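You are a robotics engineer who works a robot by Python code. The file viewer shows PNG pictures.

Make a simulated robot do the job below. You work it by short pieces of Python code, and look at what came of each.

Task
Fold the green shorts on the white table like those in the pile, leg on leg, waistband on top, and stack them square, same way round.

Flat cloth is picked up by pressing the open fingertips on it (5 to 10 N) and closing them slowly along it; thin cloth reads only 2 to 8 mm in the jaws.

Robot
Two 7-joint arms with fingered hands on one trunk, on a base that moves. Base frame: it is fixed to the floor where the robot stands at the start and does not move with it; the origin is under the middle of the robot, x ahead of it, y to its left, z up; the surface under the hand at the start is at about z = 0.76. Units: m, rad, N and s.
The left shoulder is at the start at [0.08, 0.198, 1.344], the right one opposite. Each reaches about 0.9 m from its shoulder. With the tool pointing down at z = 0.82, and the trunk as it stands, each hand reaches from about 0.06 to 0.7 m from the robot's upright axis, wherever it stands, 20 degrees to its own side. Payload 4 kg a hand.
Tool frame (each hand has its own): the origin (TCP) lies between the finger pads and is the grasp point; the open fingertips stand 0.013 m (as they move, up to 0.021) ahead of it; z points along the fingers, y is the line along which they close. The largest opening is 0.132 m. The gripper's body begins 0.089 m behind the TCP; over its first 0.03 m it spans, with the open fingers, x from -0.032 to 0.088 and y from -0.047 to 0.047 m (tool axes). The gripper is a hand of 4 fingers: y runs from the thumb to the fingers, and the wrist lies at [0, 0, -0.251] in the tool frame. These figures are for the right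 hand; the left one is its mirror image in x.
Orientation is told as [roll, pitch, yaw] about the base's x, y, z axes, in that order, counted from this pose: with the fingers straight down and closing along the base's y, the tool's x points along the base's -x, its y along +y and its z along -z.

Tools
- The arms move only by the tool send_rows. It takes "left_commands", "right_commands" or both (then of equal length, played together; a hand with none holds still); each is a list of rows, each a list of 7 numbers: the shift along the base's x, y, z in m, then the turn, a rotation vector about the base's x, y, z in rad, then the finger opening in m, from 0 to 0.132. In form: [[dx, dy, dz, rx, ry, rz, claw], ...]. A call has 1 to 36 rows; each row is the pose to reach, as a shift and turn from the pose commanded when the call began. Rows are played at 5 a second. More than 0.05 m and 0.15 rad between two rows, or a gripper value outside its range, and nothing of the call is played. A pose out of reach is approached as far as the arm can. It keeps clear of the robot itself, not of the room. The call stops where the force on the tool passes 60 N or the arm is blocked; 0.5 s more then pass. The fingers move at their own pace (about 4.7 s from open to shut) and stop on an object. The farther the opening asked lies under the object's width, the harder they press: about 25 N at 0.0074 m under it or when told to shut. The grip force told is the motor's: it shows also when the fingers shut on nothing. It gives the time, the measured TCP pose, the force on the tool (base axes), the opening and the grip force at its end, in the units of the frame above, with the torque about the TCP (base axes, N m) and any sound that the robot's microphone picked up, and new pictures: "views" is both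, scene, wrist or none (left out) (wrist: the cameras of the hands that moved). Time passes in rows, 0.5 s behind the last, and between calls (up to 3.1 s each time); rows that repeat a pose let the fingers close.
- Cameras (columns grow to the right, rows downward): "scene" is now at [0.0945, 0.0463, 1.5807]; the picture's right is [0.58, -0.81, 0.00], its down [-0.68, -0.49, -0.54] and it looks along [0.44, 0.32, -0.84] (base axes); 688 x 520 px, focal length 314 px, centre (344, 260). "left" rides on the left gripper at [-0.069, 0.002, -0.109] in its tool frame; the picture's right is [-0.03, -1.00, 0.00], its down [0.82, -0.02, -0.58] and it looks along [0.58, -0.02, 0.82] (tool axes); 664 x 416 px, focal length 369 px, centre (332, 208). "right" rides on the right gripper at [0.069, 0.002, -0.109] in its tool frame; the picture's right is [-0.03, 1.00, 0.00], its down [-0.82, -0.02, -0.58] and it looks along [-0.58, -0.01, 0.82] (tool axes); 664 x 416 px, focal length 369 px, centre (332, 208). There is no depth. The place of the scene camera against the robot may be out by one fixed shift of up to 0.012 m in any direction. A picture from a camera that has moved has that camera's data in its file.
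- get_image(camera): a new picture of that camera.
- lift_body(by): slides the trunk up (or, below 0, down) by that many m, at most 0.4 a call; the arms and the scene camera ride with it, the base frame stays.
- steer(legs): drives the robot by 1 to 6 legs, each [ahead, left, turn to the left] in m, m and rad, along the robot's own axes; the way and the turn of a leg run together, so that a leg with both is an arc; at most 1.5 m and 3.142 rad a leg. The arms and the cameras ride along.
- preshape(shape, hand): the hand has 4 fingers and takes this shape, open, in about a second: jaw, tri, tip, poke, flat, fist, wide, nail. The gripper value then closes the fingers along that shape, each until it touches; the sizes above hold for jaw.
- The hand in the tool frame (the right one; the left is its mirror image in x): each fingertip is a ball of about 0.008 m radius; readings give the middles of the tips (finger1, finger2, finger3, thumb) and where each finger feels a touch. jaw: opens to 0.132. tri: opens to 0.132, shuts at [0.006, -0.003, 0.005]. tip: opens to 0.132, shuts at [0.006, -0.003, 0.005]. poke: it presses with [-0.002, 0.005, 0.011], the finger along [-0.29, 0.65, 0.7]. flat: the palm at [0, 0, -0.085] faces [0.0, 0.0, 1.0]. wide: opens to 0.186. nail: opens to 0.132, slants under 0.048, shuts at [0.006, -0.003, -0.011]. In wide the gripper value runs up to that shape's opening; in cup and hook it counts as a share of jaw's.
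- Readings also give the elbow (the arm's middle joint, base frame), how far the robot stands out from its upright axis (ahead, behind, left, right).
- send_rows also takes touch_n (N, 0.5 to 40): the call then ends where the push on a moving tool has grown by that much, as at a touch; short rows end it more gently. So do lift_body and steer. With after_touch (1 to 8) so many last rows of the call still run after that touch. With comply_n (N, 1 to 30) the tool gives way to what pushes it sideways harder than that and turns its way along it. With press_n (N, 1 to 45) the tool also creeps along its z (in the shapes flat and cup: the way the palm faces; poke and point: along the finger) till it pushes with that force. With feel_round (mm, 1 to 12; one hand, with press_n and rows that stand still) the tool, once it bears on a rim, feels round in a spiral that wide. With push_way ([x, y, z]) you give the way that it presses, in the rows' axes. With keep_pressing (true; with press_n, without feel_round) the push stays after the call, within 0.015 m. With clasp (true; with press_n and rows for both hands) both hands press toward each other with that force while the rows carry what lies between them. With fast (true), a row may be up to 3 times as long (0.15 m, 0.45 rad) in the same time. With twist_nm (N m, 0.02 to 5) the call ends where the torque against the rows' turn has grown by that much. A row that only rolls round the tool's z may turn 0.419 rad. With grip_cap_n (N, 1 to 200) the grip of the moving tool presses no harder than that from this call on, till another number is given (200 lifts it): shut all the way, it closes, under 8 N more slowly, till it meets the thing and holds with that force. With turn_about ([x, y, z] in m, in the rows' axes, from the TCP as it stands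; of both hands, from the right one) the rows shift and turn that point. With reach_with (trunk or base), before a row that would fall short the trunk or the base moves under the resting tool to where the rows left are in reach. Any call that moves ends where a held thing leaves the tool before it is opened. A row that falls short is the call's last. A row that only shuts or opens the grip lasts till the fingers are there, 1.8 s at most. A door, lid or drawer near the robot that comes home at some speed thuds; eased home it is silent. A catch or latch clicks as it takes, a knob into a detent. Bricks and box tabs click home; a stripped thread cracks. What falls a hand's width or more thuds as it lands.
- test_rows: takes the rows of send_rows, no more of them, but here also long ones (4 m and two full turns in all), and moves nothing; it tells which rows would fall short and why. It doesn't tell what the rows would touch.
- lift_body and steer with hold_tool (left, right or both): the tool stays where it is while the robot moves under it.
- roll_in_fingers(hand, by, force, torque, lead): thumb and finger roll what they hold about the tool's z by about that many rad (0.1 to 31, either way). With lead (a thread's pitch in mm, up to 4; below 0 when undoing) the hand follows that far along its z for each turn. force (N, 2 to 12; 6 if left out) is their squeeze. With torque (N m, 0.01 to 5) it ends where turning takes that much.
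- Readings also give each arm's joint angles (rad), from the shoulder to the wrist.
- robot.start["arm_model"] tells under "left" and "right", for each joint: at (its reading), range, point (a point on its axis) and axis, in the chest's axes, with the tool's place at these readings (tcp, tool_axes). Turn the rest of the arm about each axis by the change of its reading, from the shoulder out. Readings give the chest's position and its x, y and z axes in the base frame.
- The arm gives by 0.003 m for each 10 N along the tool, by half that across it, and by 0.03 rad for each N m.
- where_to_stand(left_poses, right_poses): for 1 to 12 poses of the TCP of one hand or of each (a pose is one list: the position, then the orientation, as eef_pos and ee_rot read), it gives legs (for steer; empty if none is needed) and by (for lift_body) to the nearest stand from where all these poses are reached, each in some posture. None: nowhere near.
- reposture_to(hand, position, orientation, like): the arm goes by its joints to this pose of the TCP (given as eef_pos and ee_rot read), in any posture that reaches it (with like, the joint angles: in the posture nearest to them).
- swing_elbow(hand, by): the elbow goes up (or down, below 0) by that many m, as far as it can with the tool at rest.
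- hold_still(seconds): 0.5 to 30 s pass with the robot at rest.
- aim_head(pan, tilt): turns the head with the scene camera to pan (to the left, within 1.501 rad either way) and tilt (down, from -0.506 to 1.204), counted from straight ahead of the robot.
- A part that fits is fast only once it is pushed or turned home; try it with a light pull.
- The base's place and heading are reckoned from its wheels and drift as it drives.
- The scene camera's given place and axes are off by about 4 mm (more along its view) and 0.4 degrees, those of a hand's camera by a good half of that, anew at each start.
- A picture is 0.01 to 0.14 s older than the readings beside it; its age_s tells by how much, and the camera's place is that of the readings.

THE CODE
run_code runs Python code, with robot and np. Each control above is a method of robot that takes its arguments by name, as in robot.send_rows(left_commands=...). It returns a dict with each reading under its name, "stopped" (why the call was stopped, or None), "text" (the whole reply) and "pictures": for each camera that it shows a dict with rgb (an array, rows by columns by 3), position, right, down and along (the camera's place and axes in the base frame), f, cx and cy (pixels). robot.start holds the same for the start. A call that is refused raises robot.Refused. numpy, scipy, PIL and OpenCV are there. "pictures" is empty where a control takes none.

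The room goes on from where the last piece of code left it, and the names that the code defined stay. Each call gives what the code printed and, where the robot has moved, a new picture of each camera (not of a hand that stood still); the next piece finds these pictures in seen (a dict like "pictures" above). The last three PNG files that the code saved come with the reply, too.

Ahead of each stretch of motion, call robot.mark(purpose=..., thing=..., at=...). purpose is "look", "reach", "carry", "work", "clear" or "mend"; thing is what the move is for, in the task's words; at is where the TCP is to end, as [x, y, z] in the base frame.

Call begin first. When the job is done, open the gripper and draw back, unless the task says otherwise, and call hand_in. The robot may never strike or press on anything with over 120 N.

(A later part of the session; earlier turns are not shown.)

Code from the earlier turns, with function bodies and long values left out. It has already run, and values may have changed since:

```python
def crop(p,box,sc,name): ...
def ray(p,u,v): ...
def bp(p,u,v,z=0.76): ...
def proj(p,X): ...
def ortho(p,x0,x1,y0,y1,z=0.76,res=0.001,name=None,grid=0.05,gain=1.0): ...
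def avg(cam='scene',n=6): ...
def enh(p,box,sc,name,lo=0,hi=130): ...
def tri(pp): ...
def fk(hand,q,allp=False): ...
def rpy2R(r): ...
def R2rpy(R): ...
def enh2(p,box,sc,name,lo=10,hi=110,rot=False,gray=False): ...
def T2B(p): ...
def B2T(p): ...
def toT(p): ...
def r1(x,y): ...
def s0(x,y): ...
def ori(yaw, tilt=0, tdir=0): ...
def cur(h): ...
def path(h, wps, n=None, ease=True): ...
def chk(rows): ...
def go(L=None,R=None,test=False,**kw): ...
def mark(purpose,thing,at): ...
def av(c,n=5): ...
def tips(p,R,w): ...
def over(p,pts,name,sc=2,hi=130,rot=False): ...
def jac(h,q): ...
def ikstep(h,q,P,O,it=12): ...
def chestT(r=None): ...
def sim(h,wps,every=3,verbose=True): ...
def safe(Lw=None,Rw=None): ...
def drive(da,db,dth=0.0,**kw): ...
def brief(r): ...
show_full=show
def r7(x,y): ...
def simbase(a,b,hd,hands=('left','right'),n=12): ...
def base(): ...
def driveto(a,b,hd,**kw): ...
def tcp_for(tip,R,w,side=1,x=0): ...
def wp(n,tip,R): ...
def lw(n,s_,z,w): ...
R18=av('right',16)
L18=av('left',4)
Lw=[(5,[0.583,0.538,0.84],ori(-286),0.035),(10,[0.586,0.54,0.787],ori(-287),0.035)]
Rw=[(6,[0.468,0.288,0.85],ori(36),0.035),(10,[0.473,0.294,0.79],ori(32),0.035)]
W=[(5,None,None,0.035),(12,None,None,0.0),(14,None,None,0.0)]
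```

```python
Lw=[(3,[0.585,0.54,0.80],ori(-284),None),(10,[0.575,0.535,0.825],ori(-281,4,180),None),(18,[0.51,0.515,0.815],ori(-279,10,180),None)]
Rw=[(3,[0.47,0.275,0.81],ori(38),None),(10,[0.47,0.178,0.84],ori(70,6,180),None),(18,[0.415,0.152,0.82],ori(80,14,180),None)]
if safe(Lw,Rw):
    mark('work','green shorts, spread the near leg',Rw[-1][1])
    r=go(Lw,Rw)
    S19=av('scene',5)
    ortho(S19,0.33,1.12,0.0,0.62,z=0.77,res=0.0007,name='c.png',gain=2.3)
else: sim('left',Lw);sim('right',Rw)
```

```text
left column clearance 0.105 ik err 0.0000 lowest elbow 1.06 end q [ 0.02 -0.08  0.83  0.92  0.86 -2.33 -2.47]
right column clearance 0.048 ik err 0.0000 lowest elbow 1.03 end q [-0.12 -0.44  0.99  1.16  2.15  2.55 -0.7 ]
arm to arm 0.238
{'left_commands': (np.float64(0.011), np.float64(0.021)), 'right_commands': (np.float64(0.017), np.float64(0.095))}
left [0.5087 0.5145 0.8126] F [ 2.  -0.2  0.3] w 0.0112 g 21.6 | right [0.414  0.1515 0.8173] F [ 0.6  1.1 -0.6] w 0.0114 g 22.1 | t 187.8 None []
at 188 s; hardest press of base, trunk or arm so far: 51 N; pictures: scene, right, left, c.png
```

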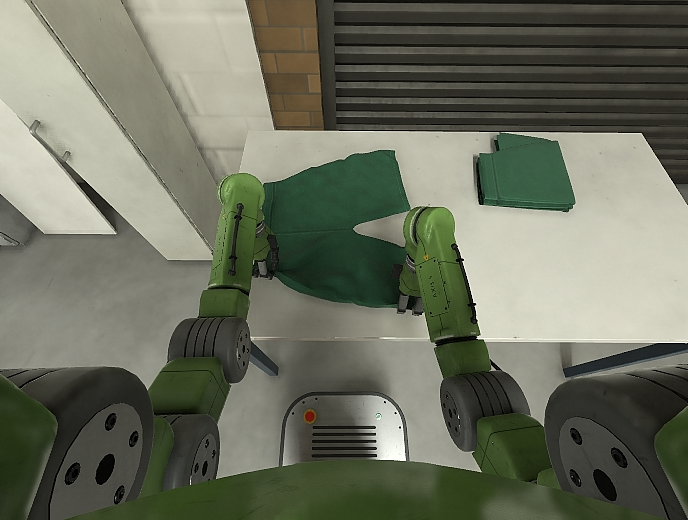

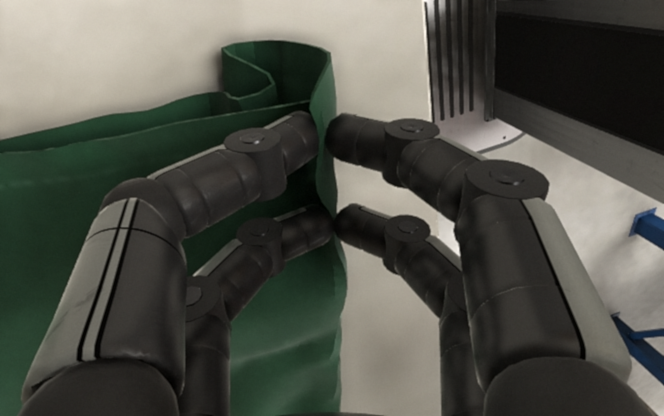

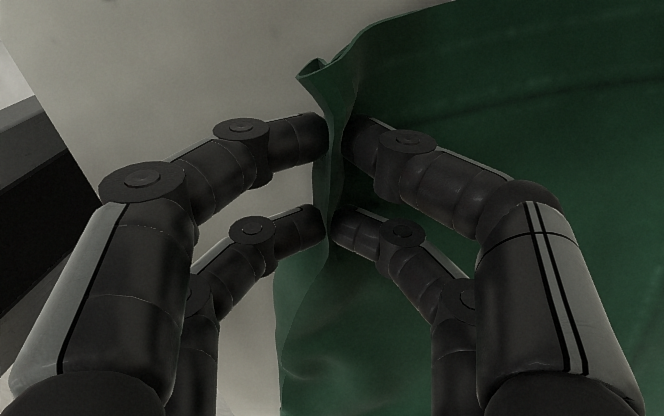

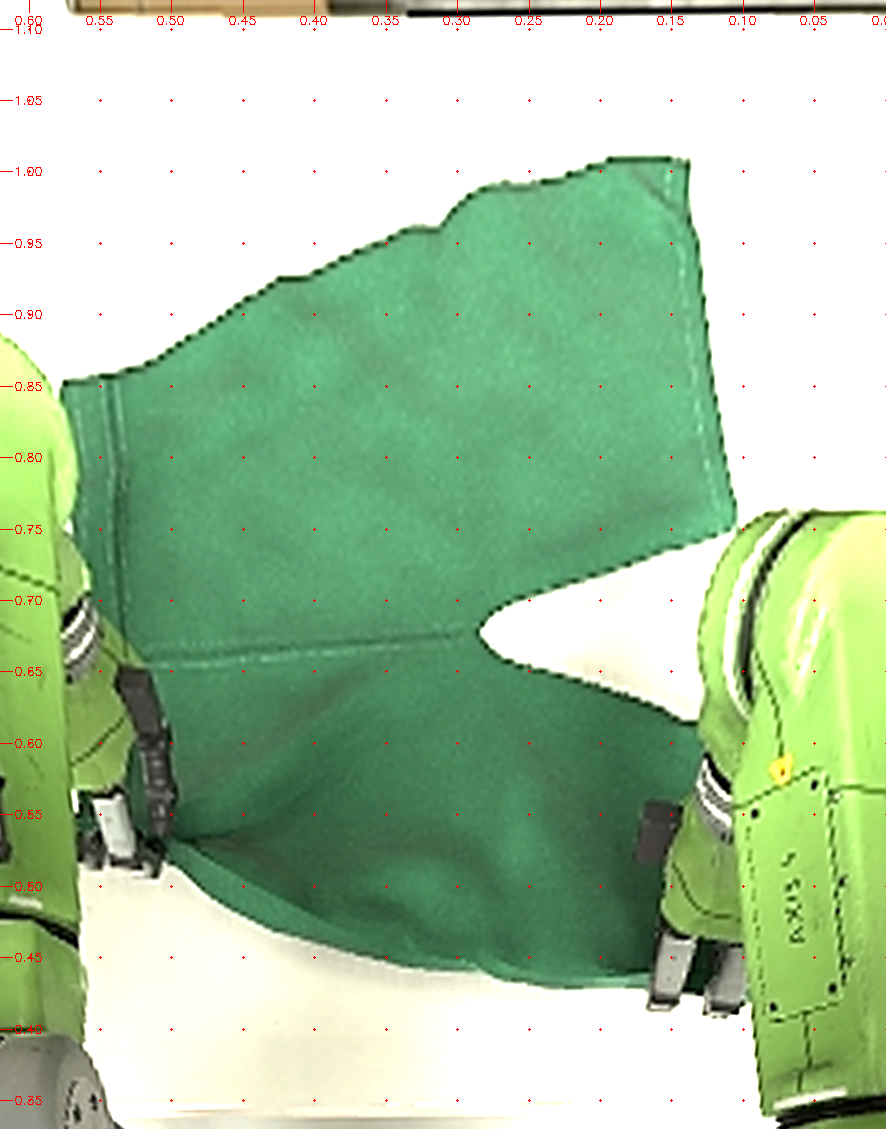

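```python
Lw=[(7,[0.575,0.521,0.872],ori(-274,9,235),None),(14,[0.65,0.527,0.912],ori(-265,12,-80),None)]
Rw=[(7,[0.54,0.163,0.945],ori(86,9,255),None),(14,[0.68,0.176,1.04],ori(95,18,-55),None)]
if safe(Lw,Rw):
    mark('work','green shorts, fold leg on leg',Rw[-1][1])
    r=go(Lw,Rw)
    for a_ in (0.22,0.25,0.28):simbase(a_,0.33,0)
```

```text
left column clearance 0.106 ik err 0.0000 lowest elbow 1.07 end q [ 0.14  0.33  0.76  0.68  0.99 -2.21 -2.38]
right column clearance 0.050 ik err 0.0000 lowest elbow 1.06 end q [-0.25  0.4   0.96  0.66  1.9   2.43 -0.87]
arm to arm 0.354
{'left_commands': (np.float64(0.016), np.float64(0.037)), 'right_commands': (np.float64(0.032), np.float64(0.049))}
left [0.6504 0.5276 0.9117] F [ 0.8 -0.5  1. ] w 0.0112 g 22.0 | right [0.6804 0.1762 1.039 ] F [-0.4 -0.7 -0.8] w 0.0114 g 22.4 | t 191.6 None []
left [ 0.15 -0.55  1.24  1.23  1.16 -2.45 -2.18] clear 0.032 err 0.0000
right [-0.31 -0.56  1.62  1.07  1.66  2.7  -1.09] clear 0.034 err 0.0000
left [ 0.16 -0.68  1.27  1.34  1.17 -2.46 -2.18] clear 0.014 err 0.0000
right [-0.33 -0.67  1.6   1.24  1.58  2.78 -1.15] clear 0.020 err 0.0057
left [ 0.18 -0.8   1.28  1.45  1.17 -2.46 -2.2 ] clear -0.000 err 0.0000
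right [-0.36 -0.81  1.6   1.37  1.55  2.81 -1.15] clear 0.005 err 0.0104
at 192 s; hardest press of base, trunk or arm so far: 51 N; pictures: scene, right, left
```

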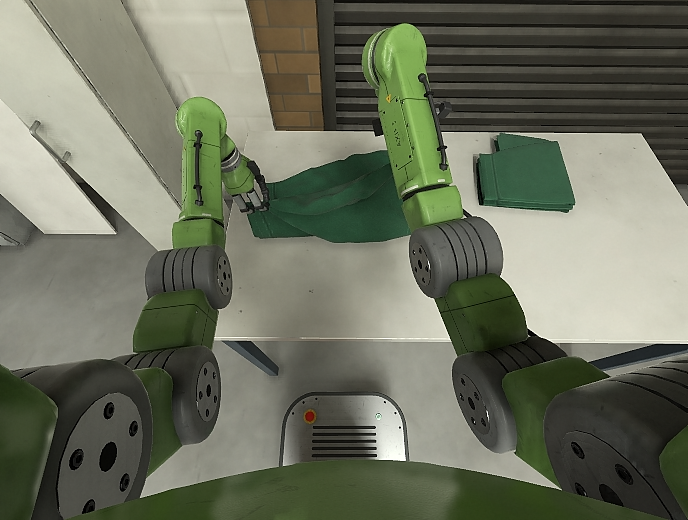

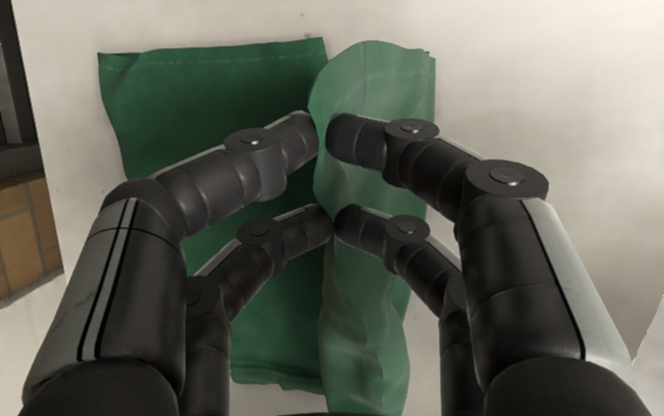

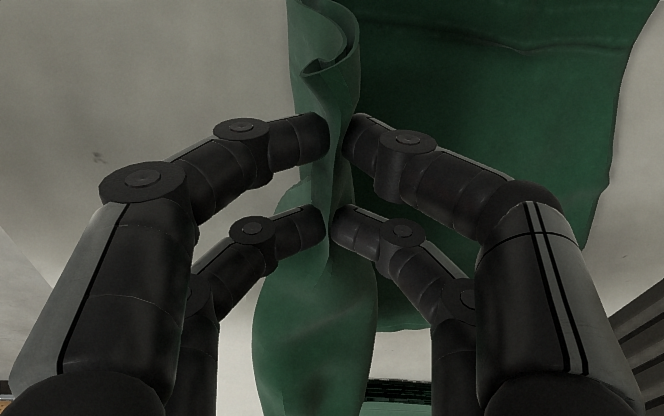

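```python
Lw=[(8,[0.745,0.533,0.85],ori(-258,6,-90),None)]
Rw=[(8,[0.815,0.185,0.915],ori(100,19,-25),None)]
if safe(Lw,Rw):
    mark('work','green shorts, fold leg on leg',Rw[-1][1])
    r=go(Lw,Rw)
    for a_ in (0.28,0.30,0.32):simbase(a_,0.33,0)
    S20=av('scene',3);ortho(S20,0.5,1.12,0.0,0.62,z=0.77,res=0.0007,name='c.png',gain=2.3)
```

```text
left column clearance 0.178 ik err 0.0551 lowest elbow 1.13 end q [ 0.08  1.04 -0.08  0.49  0.64 -1.74 -2.5 ]
right column clearance 0.182 ik err 0.0037 lowest elbow 1.17 end q [-0.17  1.25 -0.17  0.34  2.55  1.36 -0.31]
arm to arm 0.341
at 192 s; hardest press of base, trunk or arm so far: 51 N; pictures: none, as the robot has not moved
```

```python
mark('work','green shorts, fold leg on leg',[0.85,0.186,0.885])
r=driveto(0.215,0.33,0,hold_tool='both')
Lw=[(11,[0.755,0.533,0.84],ori(-257,4,-90),None)]
Rw=[(11,[0.85,0.186,0.885],ori(101,8,-60),None)]
if safe(Lw,Rw):
    r=go(Lw,Rw)
    for a_ in (0.30,0.32,0.34):simbase(a_,0.33,0)
    S20=av('scene',3);ortho(S20,0.5,1.12,0.0,0.62,z=0.77,res=0.0007,name='c.png',gain=2.3)
```

```text
left [0.6531 0.5256 0.9114] F [ 2.2 -1.2  1.3] w 0.0112 g 21.7 | right [0.6827 0.1746 1.0398] F [0.6 0.5 0. ] w 0.0114 g 22.3 | t 196.6 None []
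[ 0.219  0.326 -0.344]
left column clearance 0.036 ik err 0.0000 lowest elbow 1.08 end q [ 0.06  0.    0.83  0.88  0.8  -2.13 -2.23]
right column clearance 0.042 ik err 0.0000 lowest elbow 1.12 end q [-0.17  0.44  0.61  0.64  2.34  2.01 -0.71]
arm to arm 0.345
{'left_commands': (np.float64(0.015), np.float64(0.024)), 'right_commands': (np.float64(0.028), np.float64(0.026))}
left [0.7547 0.5328 0.8399] F [-0.2  2.   1.2] w 0.0112 g 22.1 | right [0.8503 0.1862 0.8843] F [-1.7 -1.1 -0.6] w 0.0114 g 21.4 | t 199.7 None []
left [ 0.06 -0.39  1.06  1.08  0.84 -2.19 -2.19] clear 0.055 err 0.0000
right [-0.18  0.02  0.88  0.93  2.21  2.23 -0.83] clear 0.122 err 0.0000
left [ 0.06 -0.47  1.09  1.15  0.85 -2.2  -2.19] clear 0.042 err 0.0000
right [-0.19 -0.07  0.94  0.99  2.19  2.26 -0.85] clear 0.106 err 0.0000
left [ 0.07 -0.56  1.11  1.21  0.85 -2.21 -2.19] clear 0.030 err 0.0000
right [-0.2  -0.16  0.98  1.05  2.17  2.29 -0.86] clear 0.092 err 0.0000
at 200 s; hardest press of base, trunk or arm so far: 51 N; pictures: scene, right, left, c.png
```

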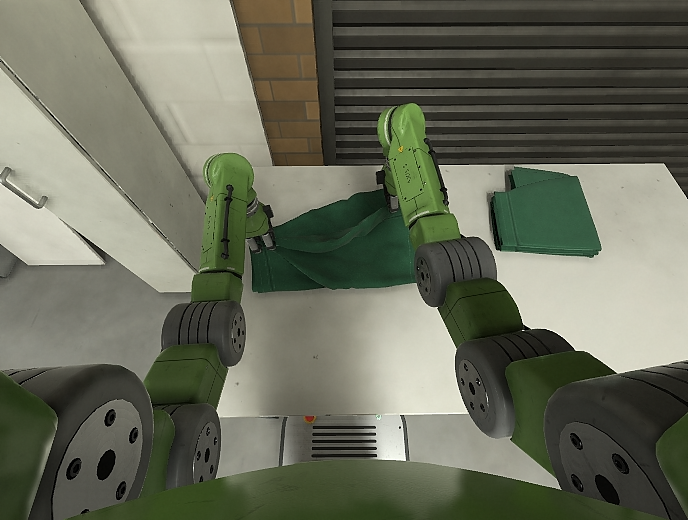

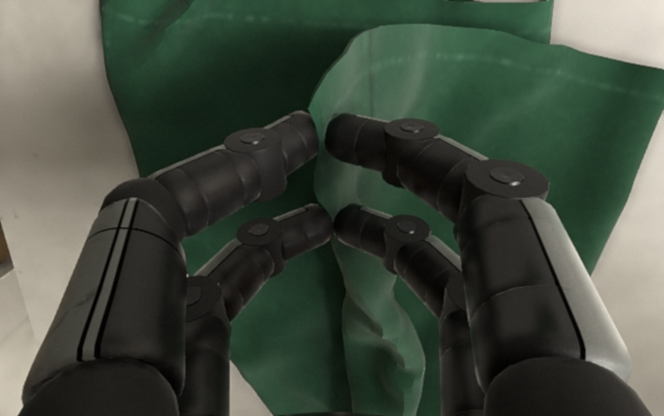

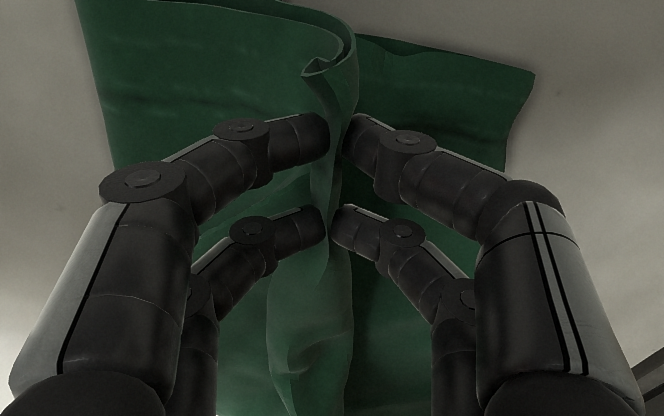

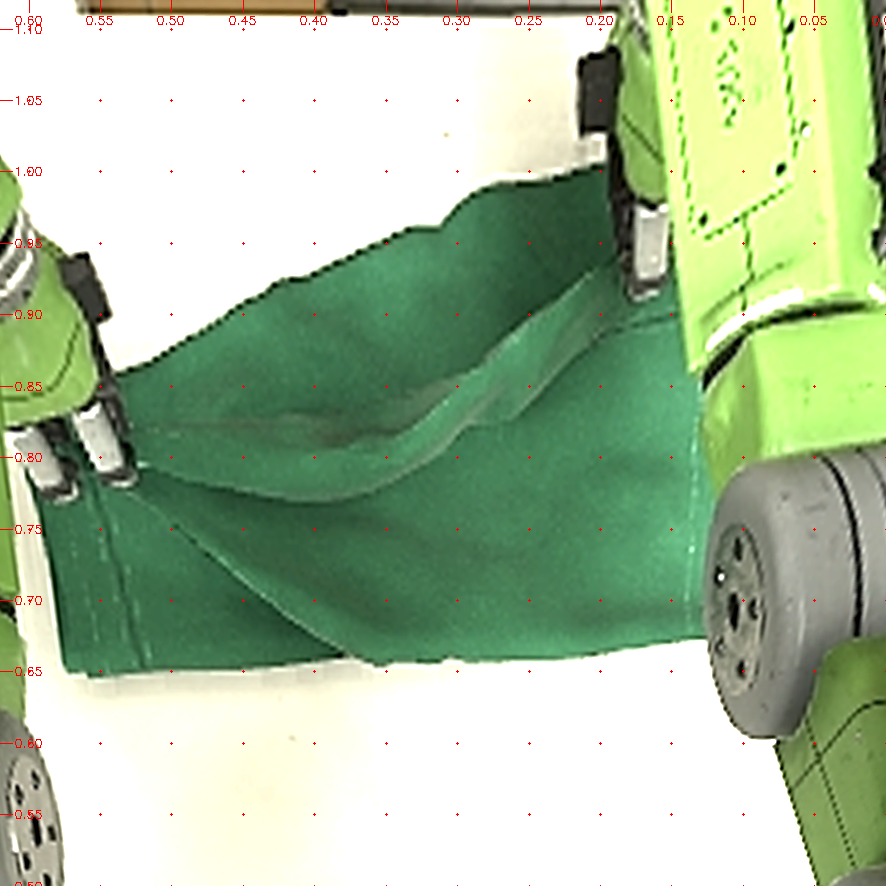

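```python
mark('work','green shorts, fold leg on leg',[0.985,0.19,0.797])
r=driveto(0.335,0.33,0,hold_tool='both')
Lw=[(10,[0.822,0.535,0.80],ori(-252,18,190),None)]
Rw=[(10,[0.978,0.19,0.80],ori(104,9,195),None)]
safe(Lw,Rw);t=go(Lw,Rw,test=True)
S20,L20,R20=av('scene',3),av('left',3),av('right',3)
print([bp(L20,u,v,0.768).round(3) for u,v in [(535,73),(356,34),(506,150)]])
print([bp(R20,u,v,0.768).round(3) for u,v in [(103,5),(106,60),(553,3),(138,165)]])
```

```text
left [0.7547 0.5322 0.8399] F [0.4 0.6 2.1] w 0.0112 g 21.4 | right [0.8491 0.185  0.8853] F [-0.1  0.5 -0.2] w 0.0114 g 22.1 | t 203.1 None []
[ 0.333  0.332 -0.057]
left column clearance 0.036 ik err 0.0000 lowest elbow 1.07 end q [ 0.04  0.15  0.8   0.54  0.86 -2.27 -2.05]
right column clearance 0.102 ik err 0.0654 lowest elbow 1.08 end q [-0.11  1.04 -0.28  0.53  2.64  1.69 -0.65]
arm to arm 0.345
{'left_commands': (np.float64(0.01), np.float64(0.044)), 'right_commands': (np.float64(0.021), np.float64(0.033))}
right hand would fall short: row 9, 10 (row 9: the arm is stretched; short by 0.01 m and 0.017 rad; the last pose is in reach with the trunk moved by -0.1 m; with reach_with the robot looks for a place from which the rows are in reach)
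left fingertips at the last pose, as now bent (base frame): [[0.673, 0.711, 0.801], [0.691, 0.68, 0.799], [0.703, 0.687, 0.794], [0.687, 0.719, 0.795]]
right fingertips at the last pose, as now bent (base frame): [[0.918, 0.377, 0.799], [0.9, 0.408, 0.798], [0.914, 0.415, 0.796], [0.932, 0.383, 0.796]]
[array([0.843, 0.572, 0.768]), array([0.757, 0.566, 0.768]), array([0.852, 0.531, 0.768])]
[array([0.993, 0.151, 0.768]), array([0.995, 0.181, 0.768]), array([0.746, 0.108, 0.768]), array([0.981, 0.247, 0.768])]
at 203 s; hardest press of base, trunk or arm so far: 51 N; pictures: scene
```

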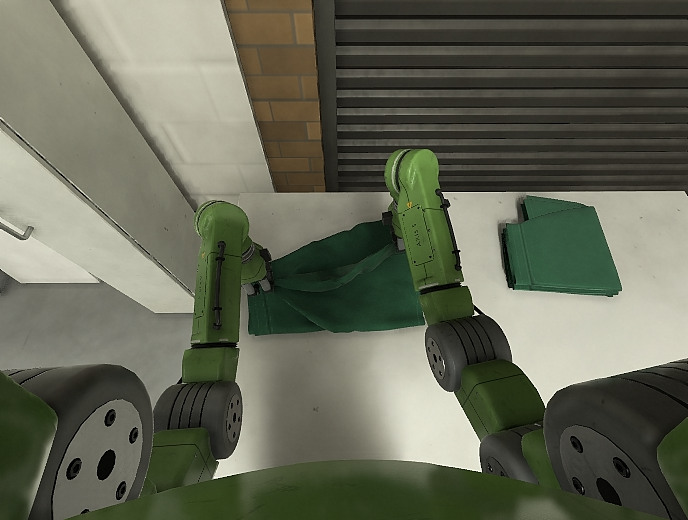

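```python
Lw=[(11,[0.818,0.535,0.80],ori(-252,20,190),None)]
Rw=[(11,[0.976,0.188,0.798],ori(104,12,195),None)]
r=go(Lw,Rw,reach_with='trunk');show_full(r)
S21=av('scene',3);ortho(S21,0.5,1.12,0.0,0.62,z=0.775,res=0.0007,name='c.png',gain=2.3)
```

```text
{'left_commands': (np.float64(0.009), np.float64(0.044)), 'right_commands': (np.float64(0.019), np.float64(0.035))}
left [0.8185 0.535  0.8003] F [1.5 1.  1.7] w 0.0112 g 21.5 | right [0.977  0.1883 0.7975] F [-1.3  0.2  0.2] w 0.0112 g 22.0 | t 215.0 None []
t 215.0 stopped None
left [0.8185 0.535  0.8003] z [-0.33 -0.06 -0.94] y [-0.89 -0.3   0.34] F [1.5 1.  1.7] w 0.0112 g 21.5 q [0.047, 0.047, 1.19, 0.414, 1.147, -2.637, -1.763]
right [0.977  0.1883 0.7975] z [-0.2  -0.05 -0.98] y [-0.95 -0.23  0.2 ] F [-1.3  0.2  0.2] w 0.0112 g 22.0 q [-0.112, 1.129, -0.103, 0.449, 2.416, 2.065, -0.829]
chest [0.337 0.332 1.239] head [0.2543, 0.3956, 0.215]
  > left joints allow a turn about the tool's z of: [1.396, -4.887]
  > right joints allow a turn about the tool's z of: [3.84, -2.269]
  > moved under the tool (ahead, left, up): [0.0, 0.0, -0.095]
  > hardest press of base, trunk or arm so far: 51 N
  > stops so far: 1
at 215 s; hardest press of base, trunk or arm so far: 51 N; pictures: scene, right, left, c.png
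```

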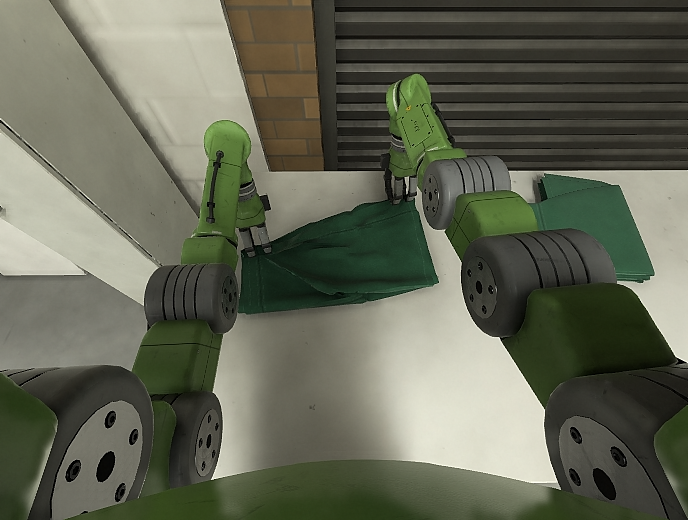

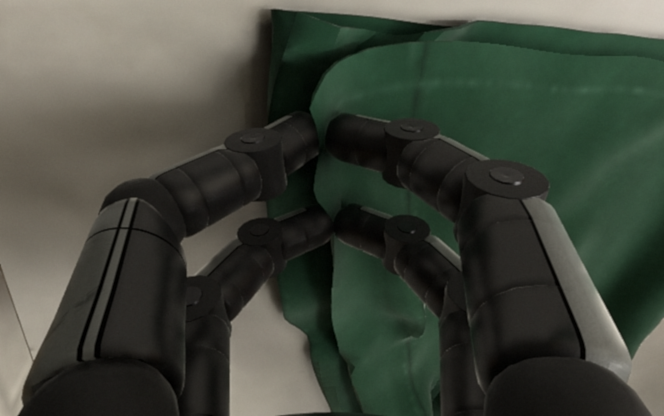

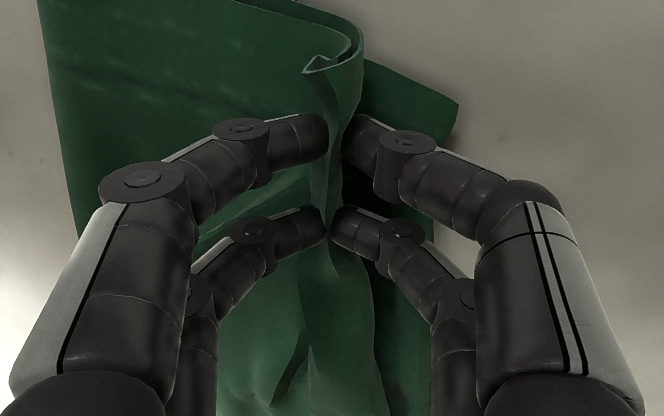

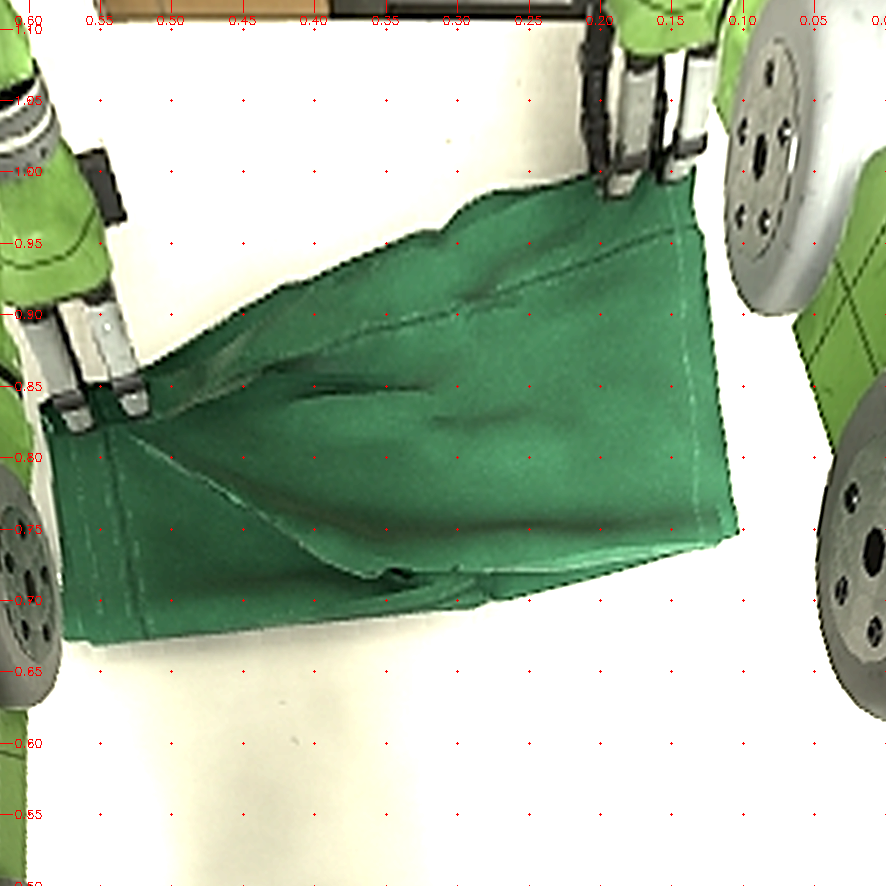

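```python
Lw=[(4,[0.818,0.535,0.797],ori(-252,14,190),0.025),(7,[0.828,0.538,0.793],ori(-252,6,190),0.035),(12,[0.866,0.548,0.791],ori(-252,2,190),0.035),(17,[0.87,0.555,0.86],ori(-255,0),0.035)]
Rw=[(4,[0.976,0.188,0.796],ori(104,6,195),0.03),(7,[0.98,0.189,0.792],ori(104,0),0.045),(12,[1.02,0.197,0.792],ori(104,6,10),0.045),(17,[1.015,0.20,0.86],ori(104,6,10),0.045)]
if safe(Lw,Rw):
    mark('clear','green shorts',Rw[-1][1])
    r=go(Lw,Rw)
    S21=av('scene',5);ortho(S21,0.6,1.08,0.05,0.62,z=0.775,res=0.0005,name='c.png',gain=2.3)
```

```text
left column clearance 0.091 ik err 0.0000 lowest elbow 1.01 end q [ 0.06 -0.07  1.22  0.78  0.99 -2.51 -1.95]
right column clearance 0.229 ik err 0.0000 lowest elbow 1.03 end q [-0.11  0.77  0.19  0.92  2.36  2.22 -0.92]
arm to arm 0.361
{'left_commands': (np.float64(0.019), np.float64(0.052)), 'right_commands': (np.float64(0.018), np.float64(0.037))}
left [0.8696 0.5549 0.8595] F [1.6 1.2 0.4] w 0.0343 g 0.0 | right [1.0135 0.1998 0.8603] F [ 0.1 -0.9 -0.7] w 0.0442 g 0.0 | t 219.3 None []
at 219 s; hardest press of base, trunk or arm so far: 51 N; pictures: scene, right, left, c.png
```

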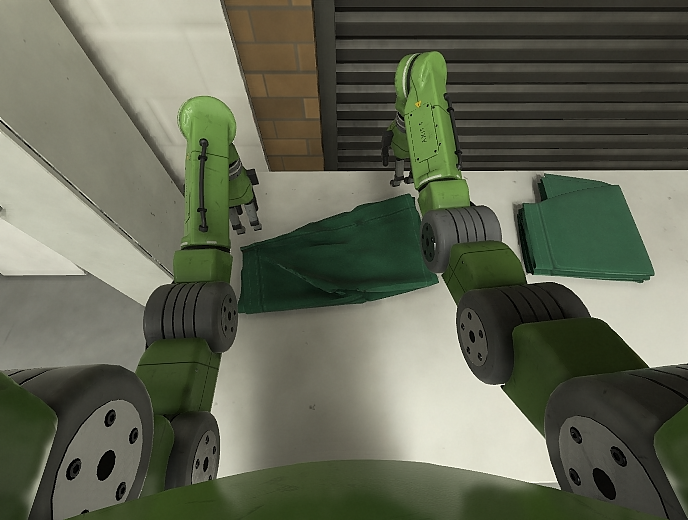

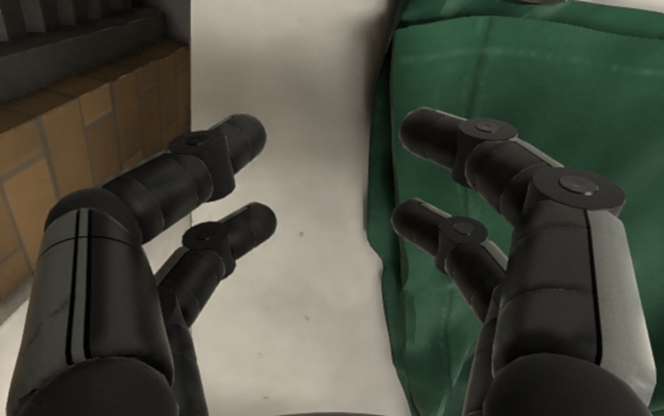

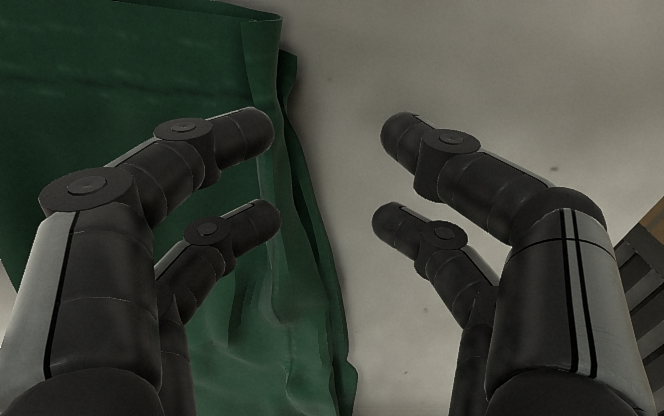

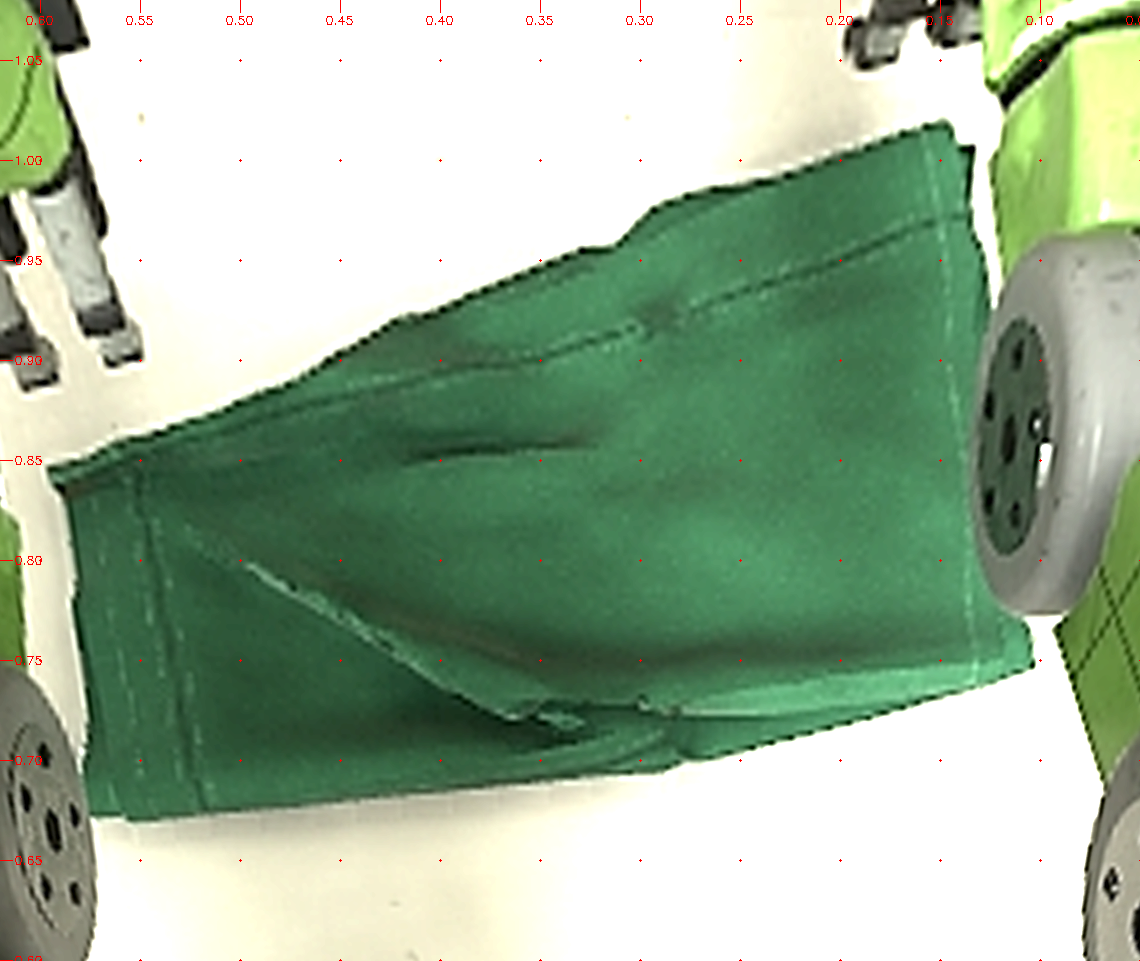

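```python
L21,R21=av('left',6),av('right',8)
enh2(R21,(340,0,664,416),3,'a.png',lo=15,hi=100)
enh2(S21,(380,185,450,295),9,'b.png',lo=25,hi=110)
print('W2',tri([(L21,281,17),(S21,240.5,247)]),bp(L21,297,57,0.766).round(3))
for z in (0.78,0.79):print(z,[bp(R21,u,v,z).round(3) for u,v in [(488,17),(486,100),(397,27),(392,120)]])
```

```text
W2 (array([0.83666402, 0.59002348, 0.78968863]), [array([1.2, 2.7]), array([-0.4,  0.3])]) [0.846 0.571 0.766]
0.78 [array([0.962, 0.144, 0.78 ]), array([0.947, 0.178, 0.78 ]), array([1.   , 0.157, 0.78 ]), array([0.988, 0.2  , 0.78 ])]
0.79 [array([0.965, 0.143, 0.79 ]), array([0.95 , 0.176, 0.79 ]), array([1.001, 0.156, 0.79 ]), array([0.99 , 0.197, 0.79 ])]
at 219 s; hardest press of base, trunk or arm so far: 51 N; pictures: a.png, b.png
```

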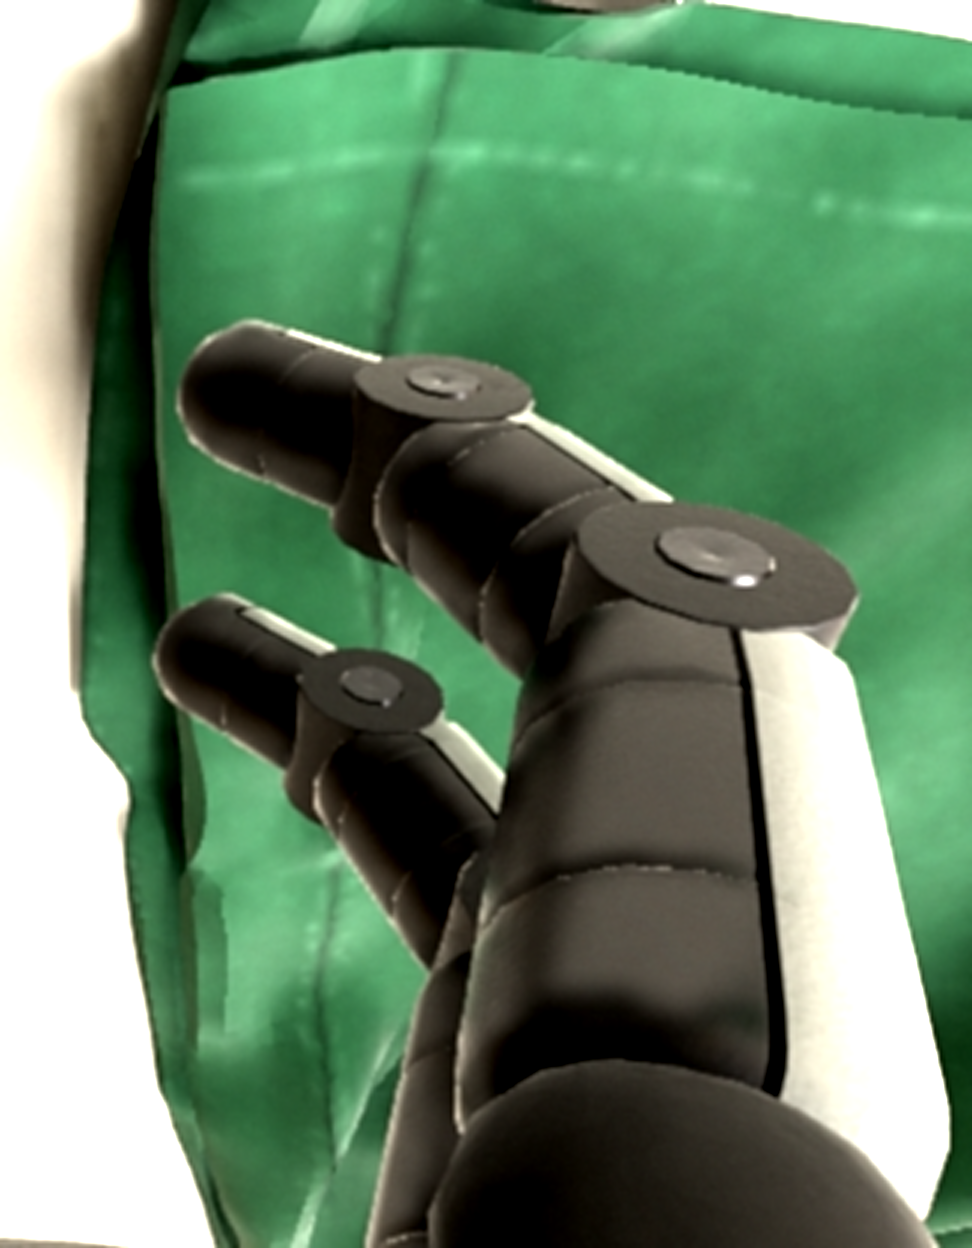

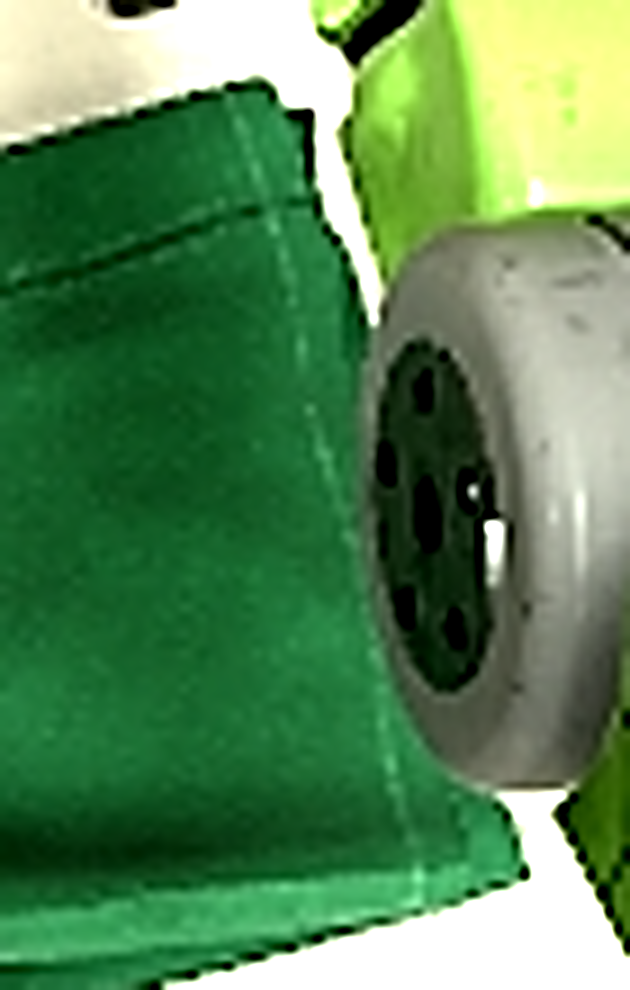

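```python
Lw=[(3,[0.842,0.551,0.83],ori(-252,0),0.03),(7,[0.838,0.549,0.787],ori(-251,0),0.03),(12,None,None,0.0),(13,None,None,0.0)]
Rw=[(5,[0.955,0.182,0.83],ori(110,0),0.035),(10,[0.947,0.180,0.79],ori(112,0),0.035)]
if safe(Lw,Rw):
    mark('mend','rolled seam of the upper leg',Rw[-1][1])
    r=go(Lw,Rw)
```

```text
left column clearance 0.083 ik err 0.0000 lowest elbow 1.00 end q [ 0.05 -0.21  1.11  0.93  0.84 -2.3  -2.02]
right column clearance 0.203 ik err 0.0000 lowest elbow 1.00 end q [-0.09  0.53  0.27  1.02  2.31  2.29 -1.13]
arm to arm 0.370
{'left_commands': (np.float64(0.016), np.float64(0.019)), 'right_commands': (np.float64(0.017), np.float64(0.037))}
left [0.8384 0.5494 0.7868] F [1.1 0.7 0.1] w 0.0109 g 22.6 | right [0.9475 0.1801 0.7906] F [-0.4 -0.3  1.3] w 0.0333 g 0.1 | t 222.4 None []
at 222 s; hardest press of base, trunk or arm so far: 51 N; pictures: scene, right, left
```

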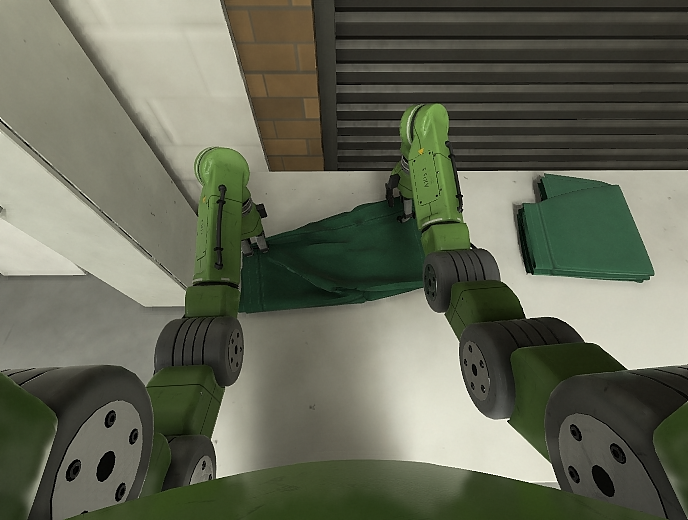

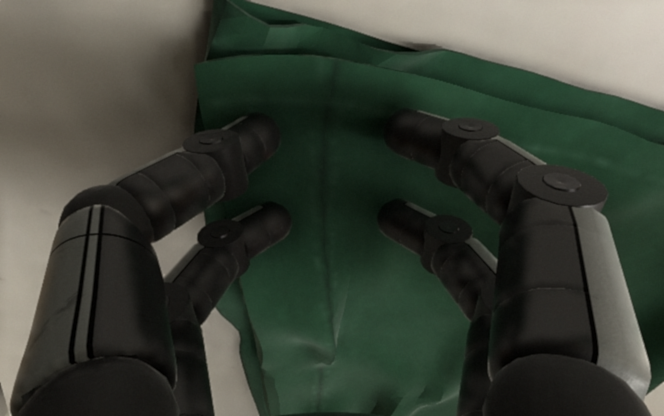

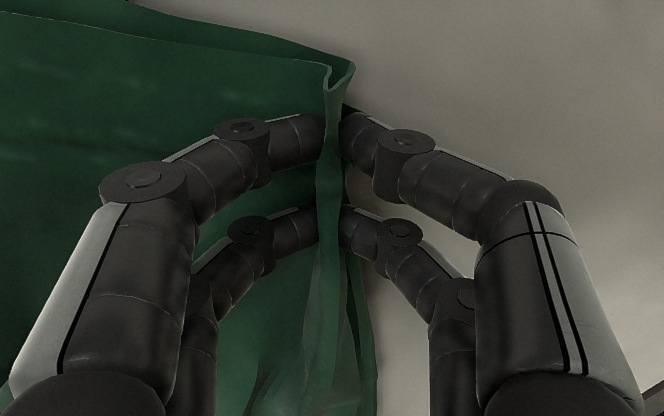

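```python
r=go(None,[(2,[0.9475,0.180,0.786],None,0.035),(9,None,None,0.0),(11,None,None,0.0)])
enh2(av('right',4),(130,0,530,300),3,'a.png',lo=5,hi=90)
```

```text
{'right_commands': (np.float64(0.002), np.float64(0.0))}
left [0.8384 0.5494 0.7868] F [1.2 0.8 0.2] w 0.0096 g 22.2 | right [0.9477 0.1797 0.7856] F [-0.8 -0.5  0.2] w 0.0 g 22.1 | t 226.2 None []
at 226 s; hardest press of base, trunk or arm so far: 51 N; pictures: scene, right, a.png
```

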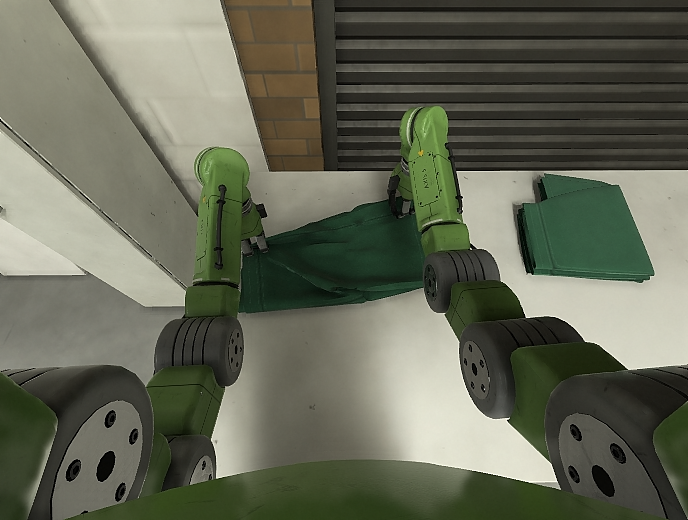

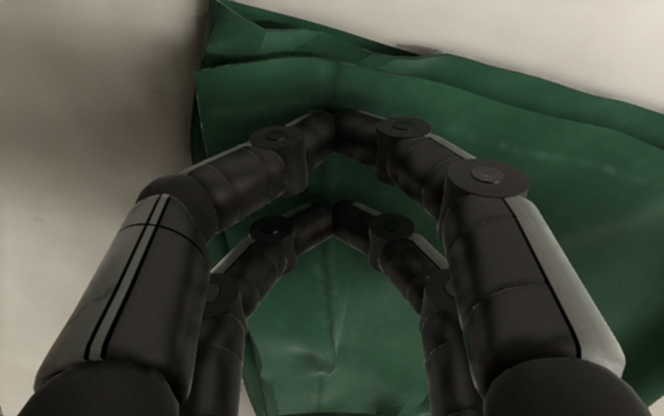

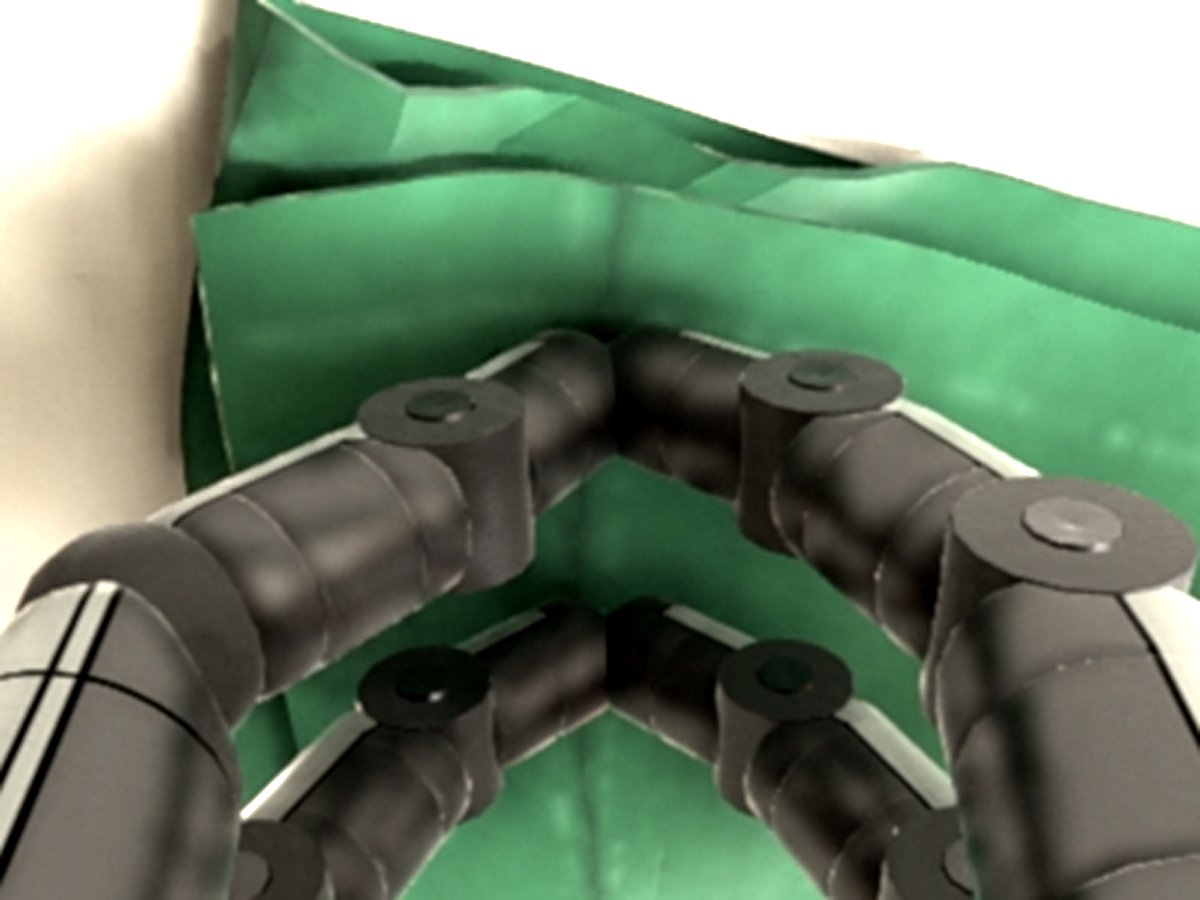

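```python
r=go(None,[(2,[0.9475,0.180,0.795],None,0.012),(6,[0.9475,0.180,0.795],None,0.04),(8,[0.9475,0.180,0.784],None,0.04)])
r=go(None,[(5,None,None,0.04),(12,None,None,0.0),(14,None,None,0.0)],press_n=4)
enh2(av('right',4),(130,0,530,300),3,'a.png',lo=5,hi=90)
```

```text
{'right_commands': (np.float64(0.006), np.float64(0.0))}
left [0.8384 0.5494 0.7868] F [1.2 0.8 0.2] w 0.0096 g 22.0 | right [0.9474 0.1805 0.7841] F [-0.7  0.2  0.5] w 0.0403 g 0.0 | t 229.2 None []
{'right_commands': (np.float64(0.0), np.float64(0.0))}
left [0.838  0.5488 0.7872] F [1.2 0.4 0.9] w 0.0096 g 22.5 | right [0.948  0.1804 0.7757] F [ 0.1 -0.5  3.8] w 0.0099 g 21.5 | t 234.8 None []
at 235 s; hardest press of base, trunk or arm so far: 51 N; pictures: scene, right, a.png
```

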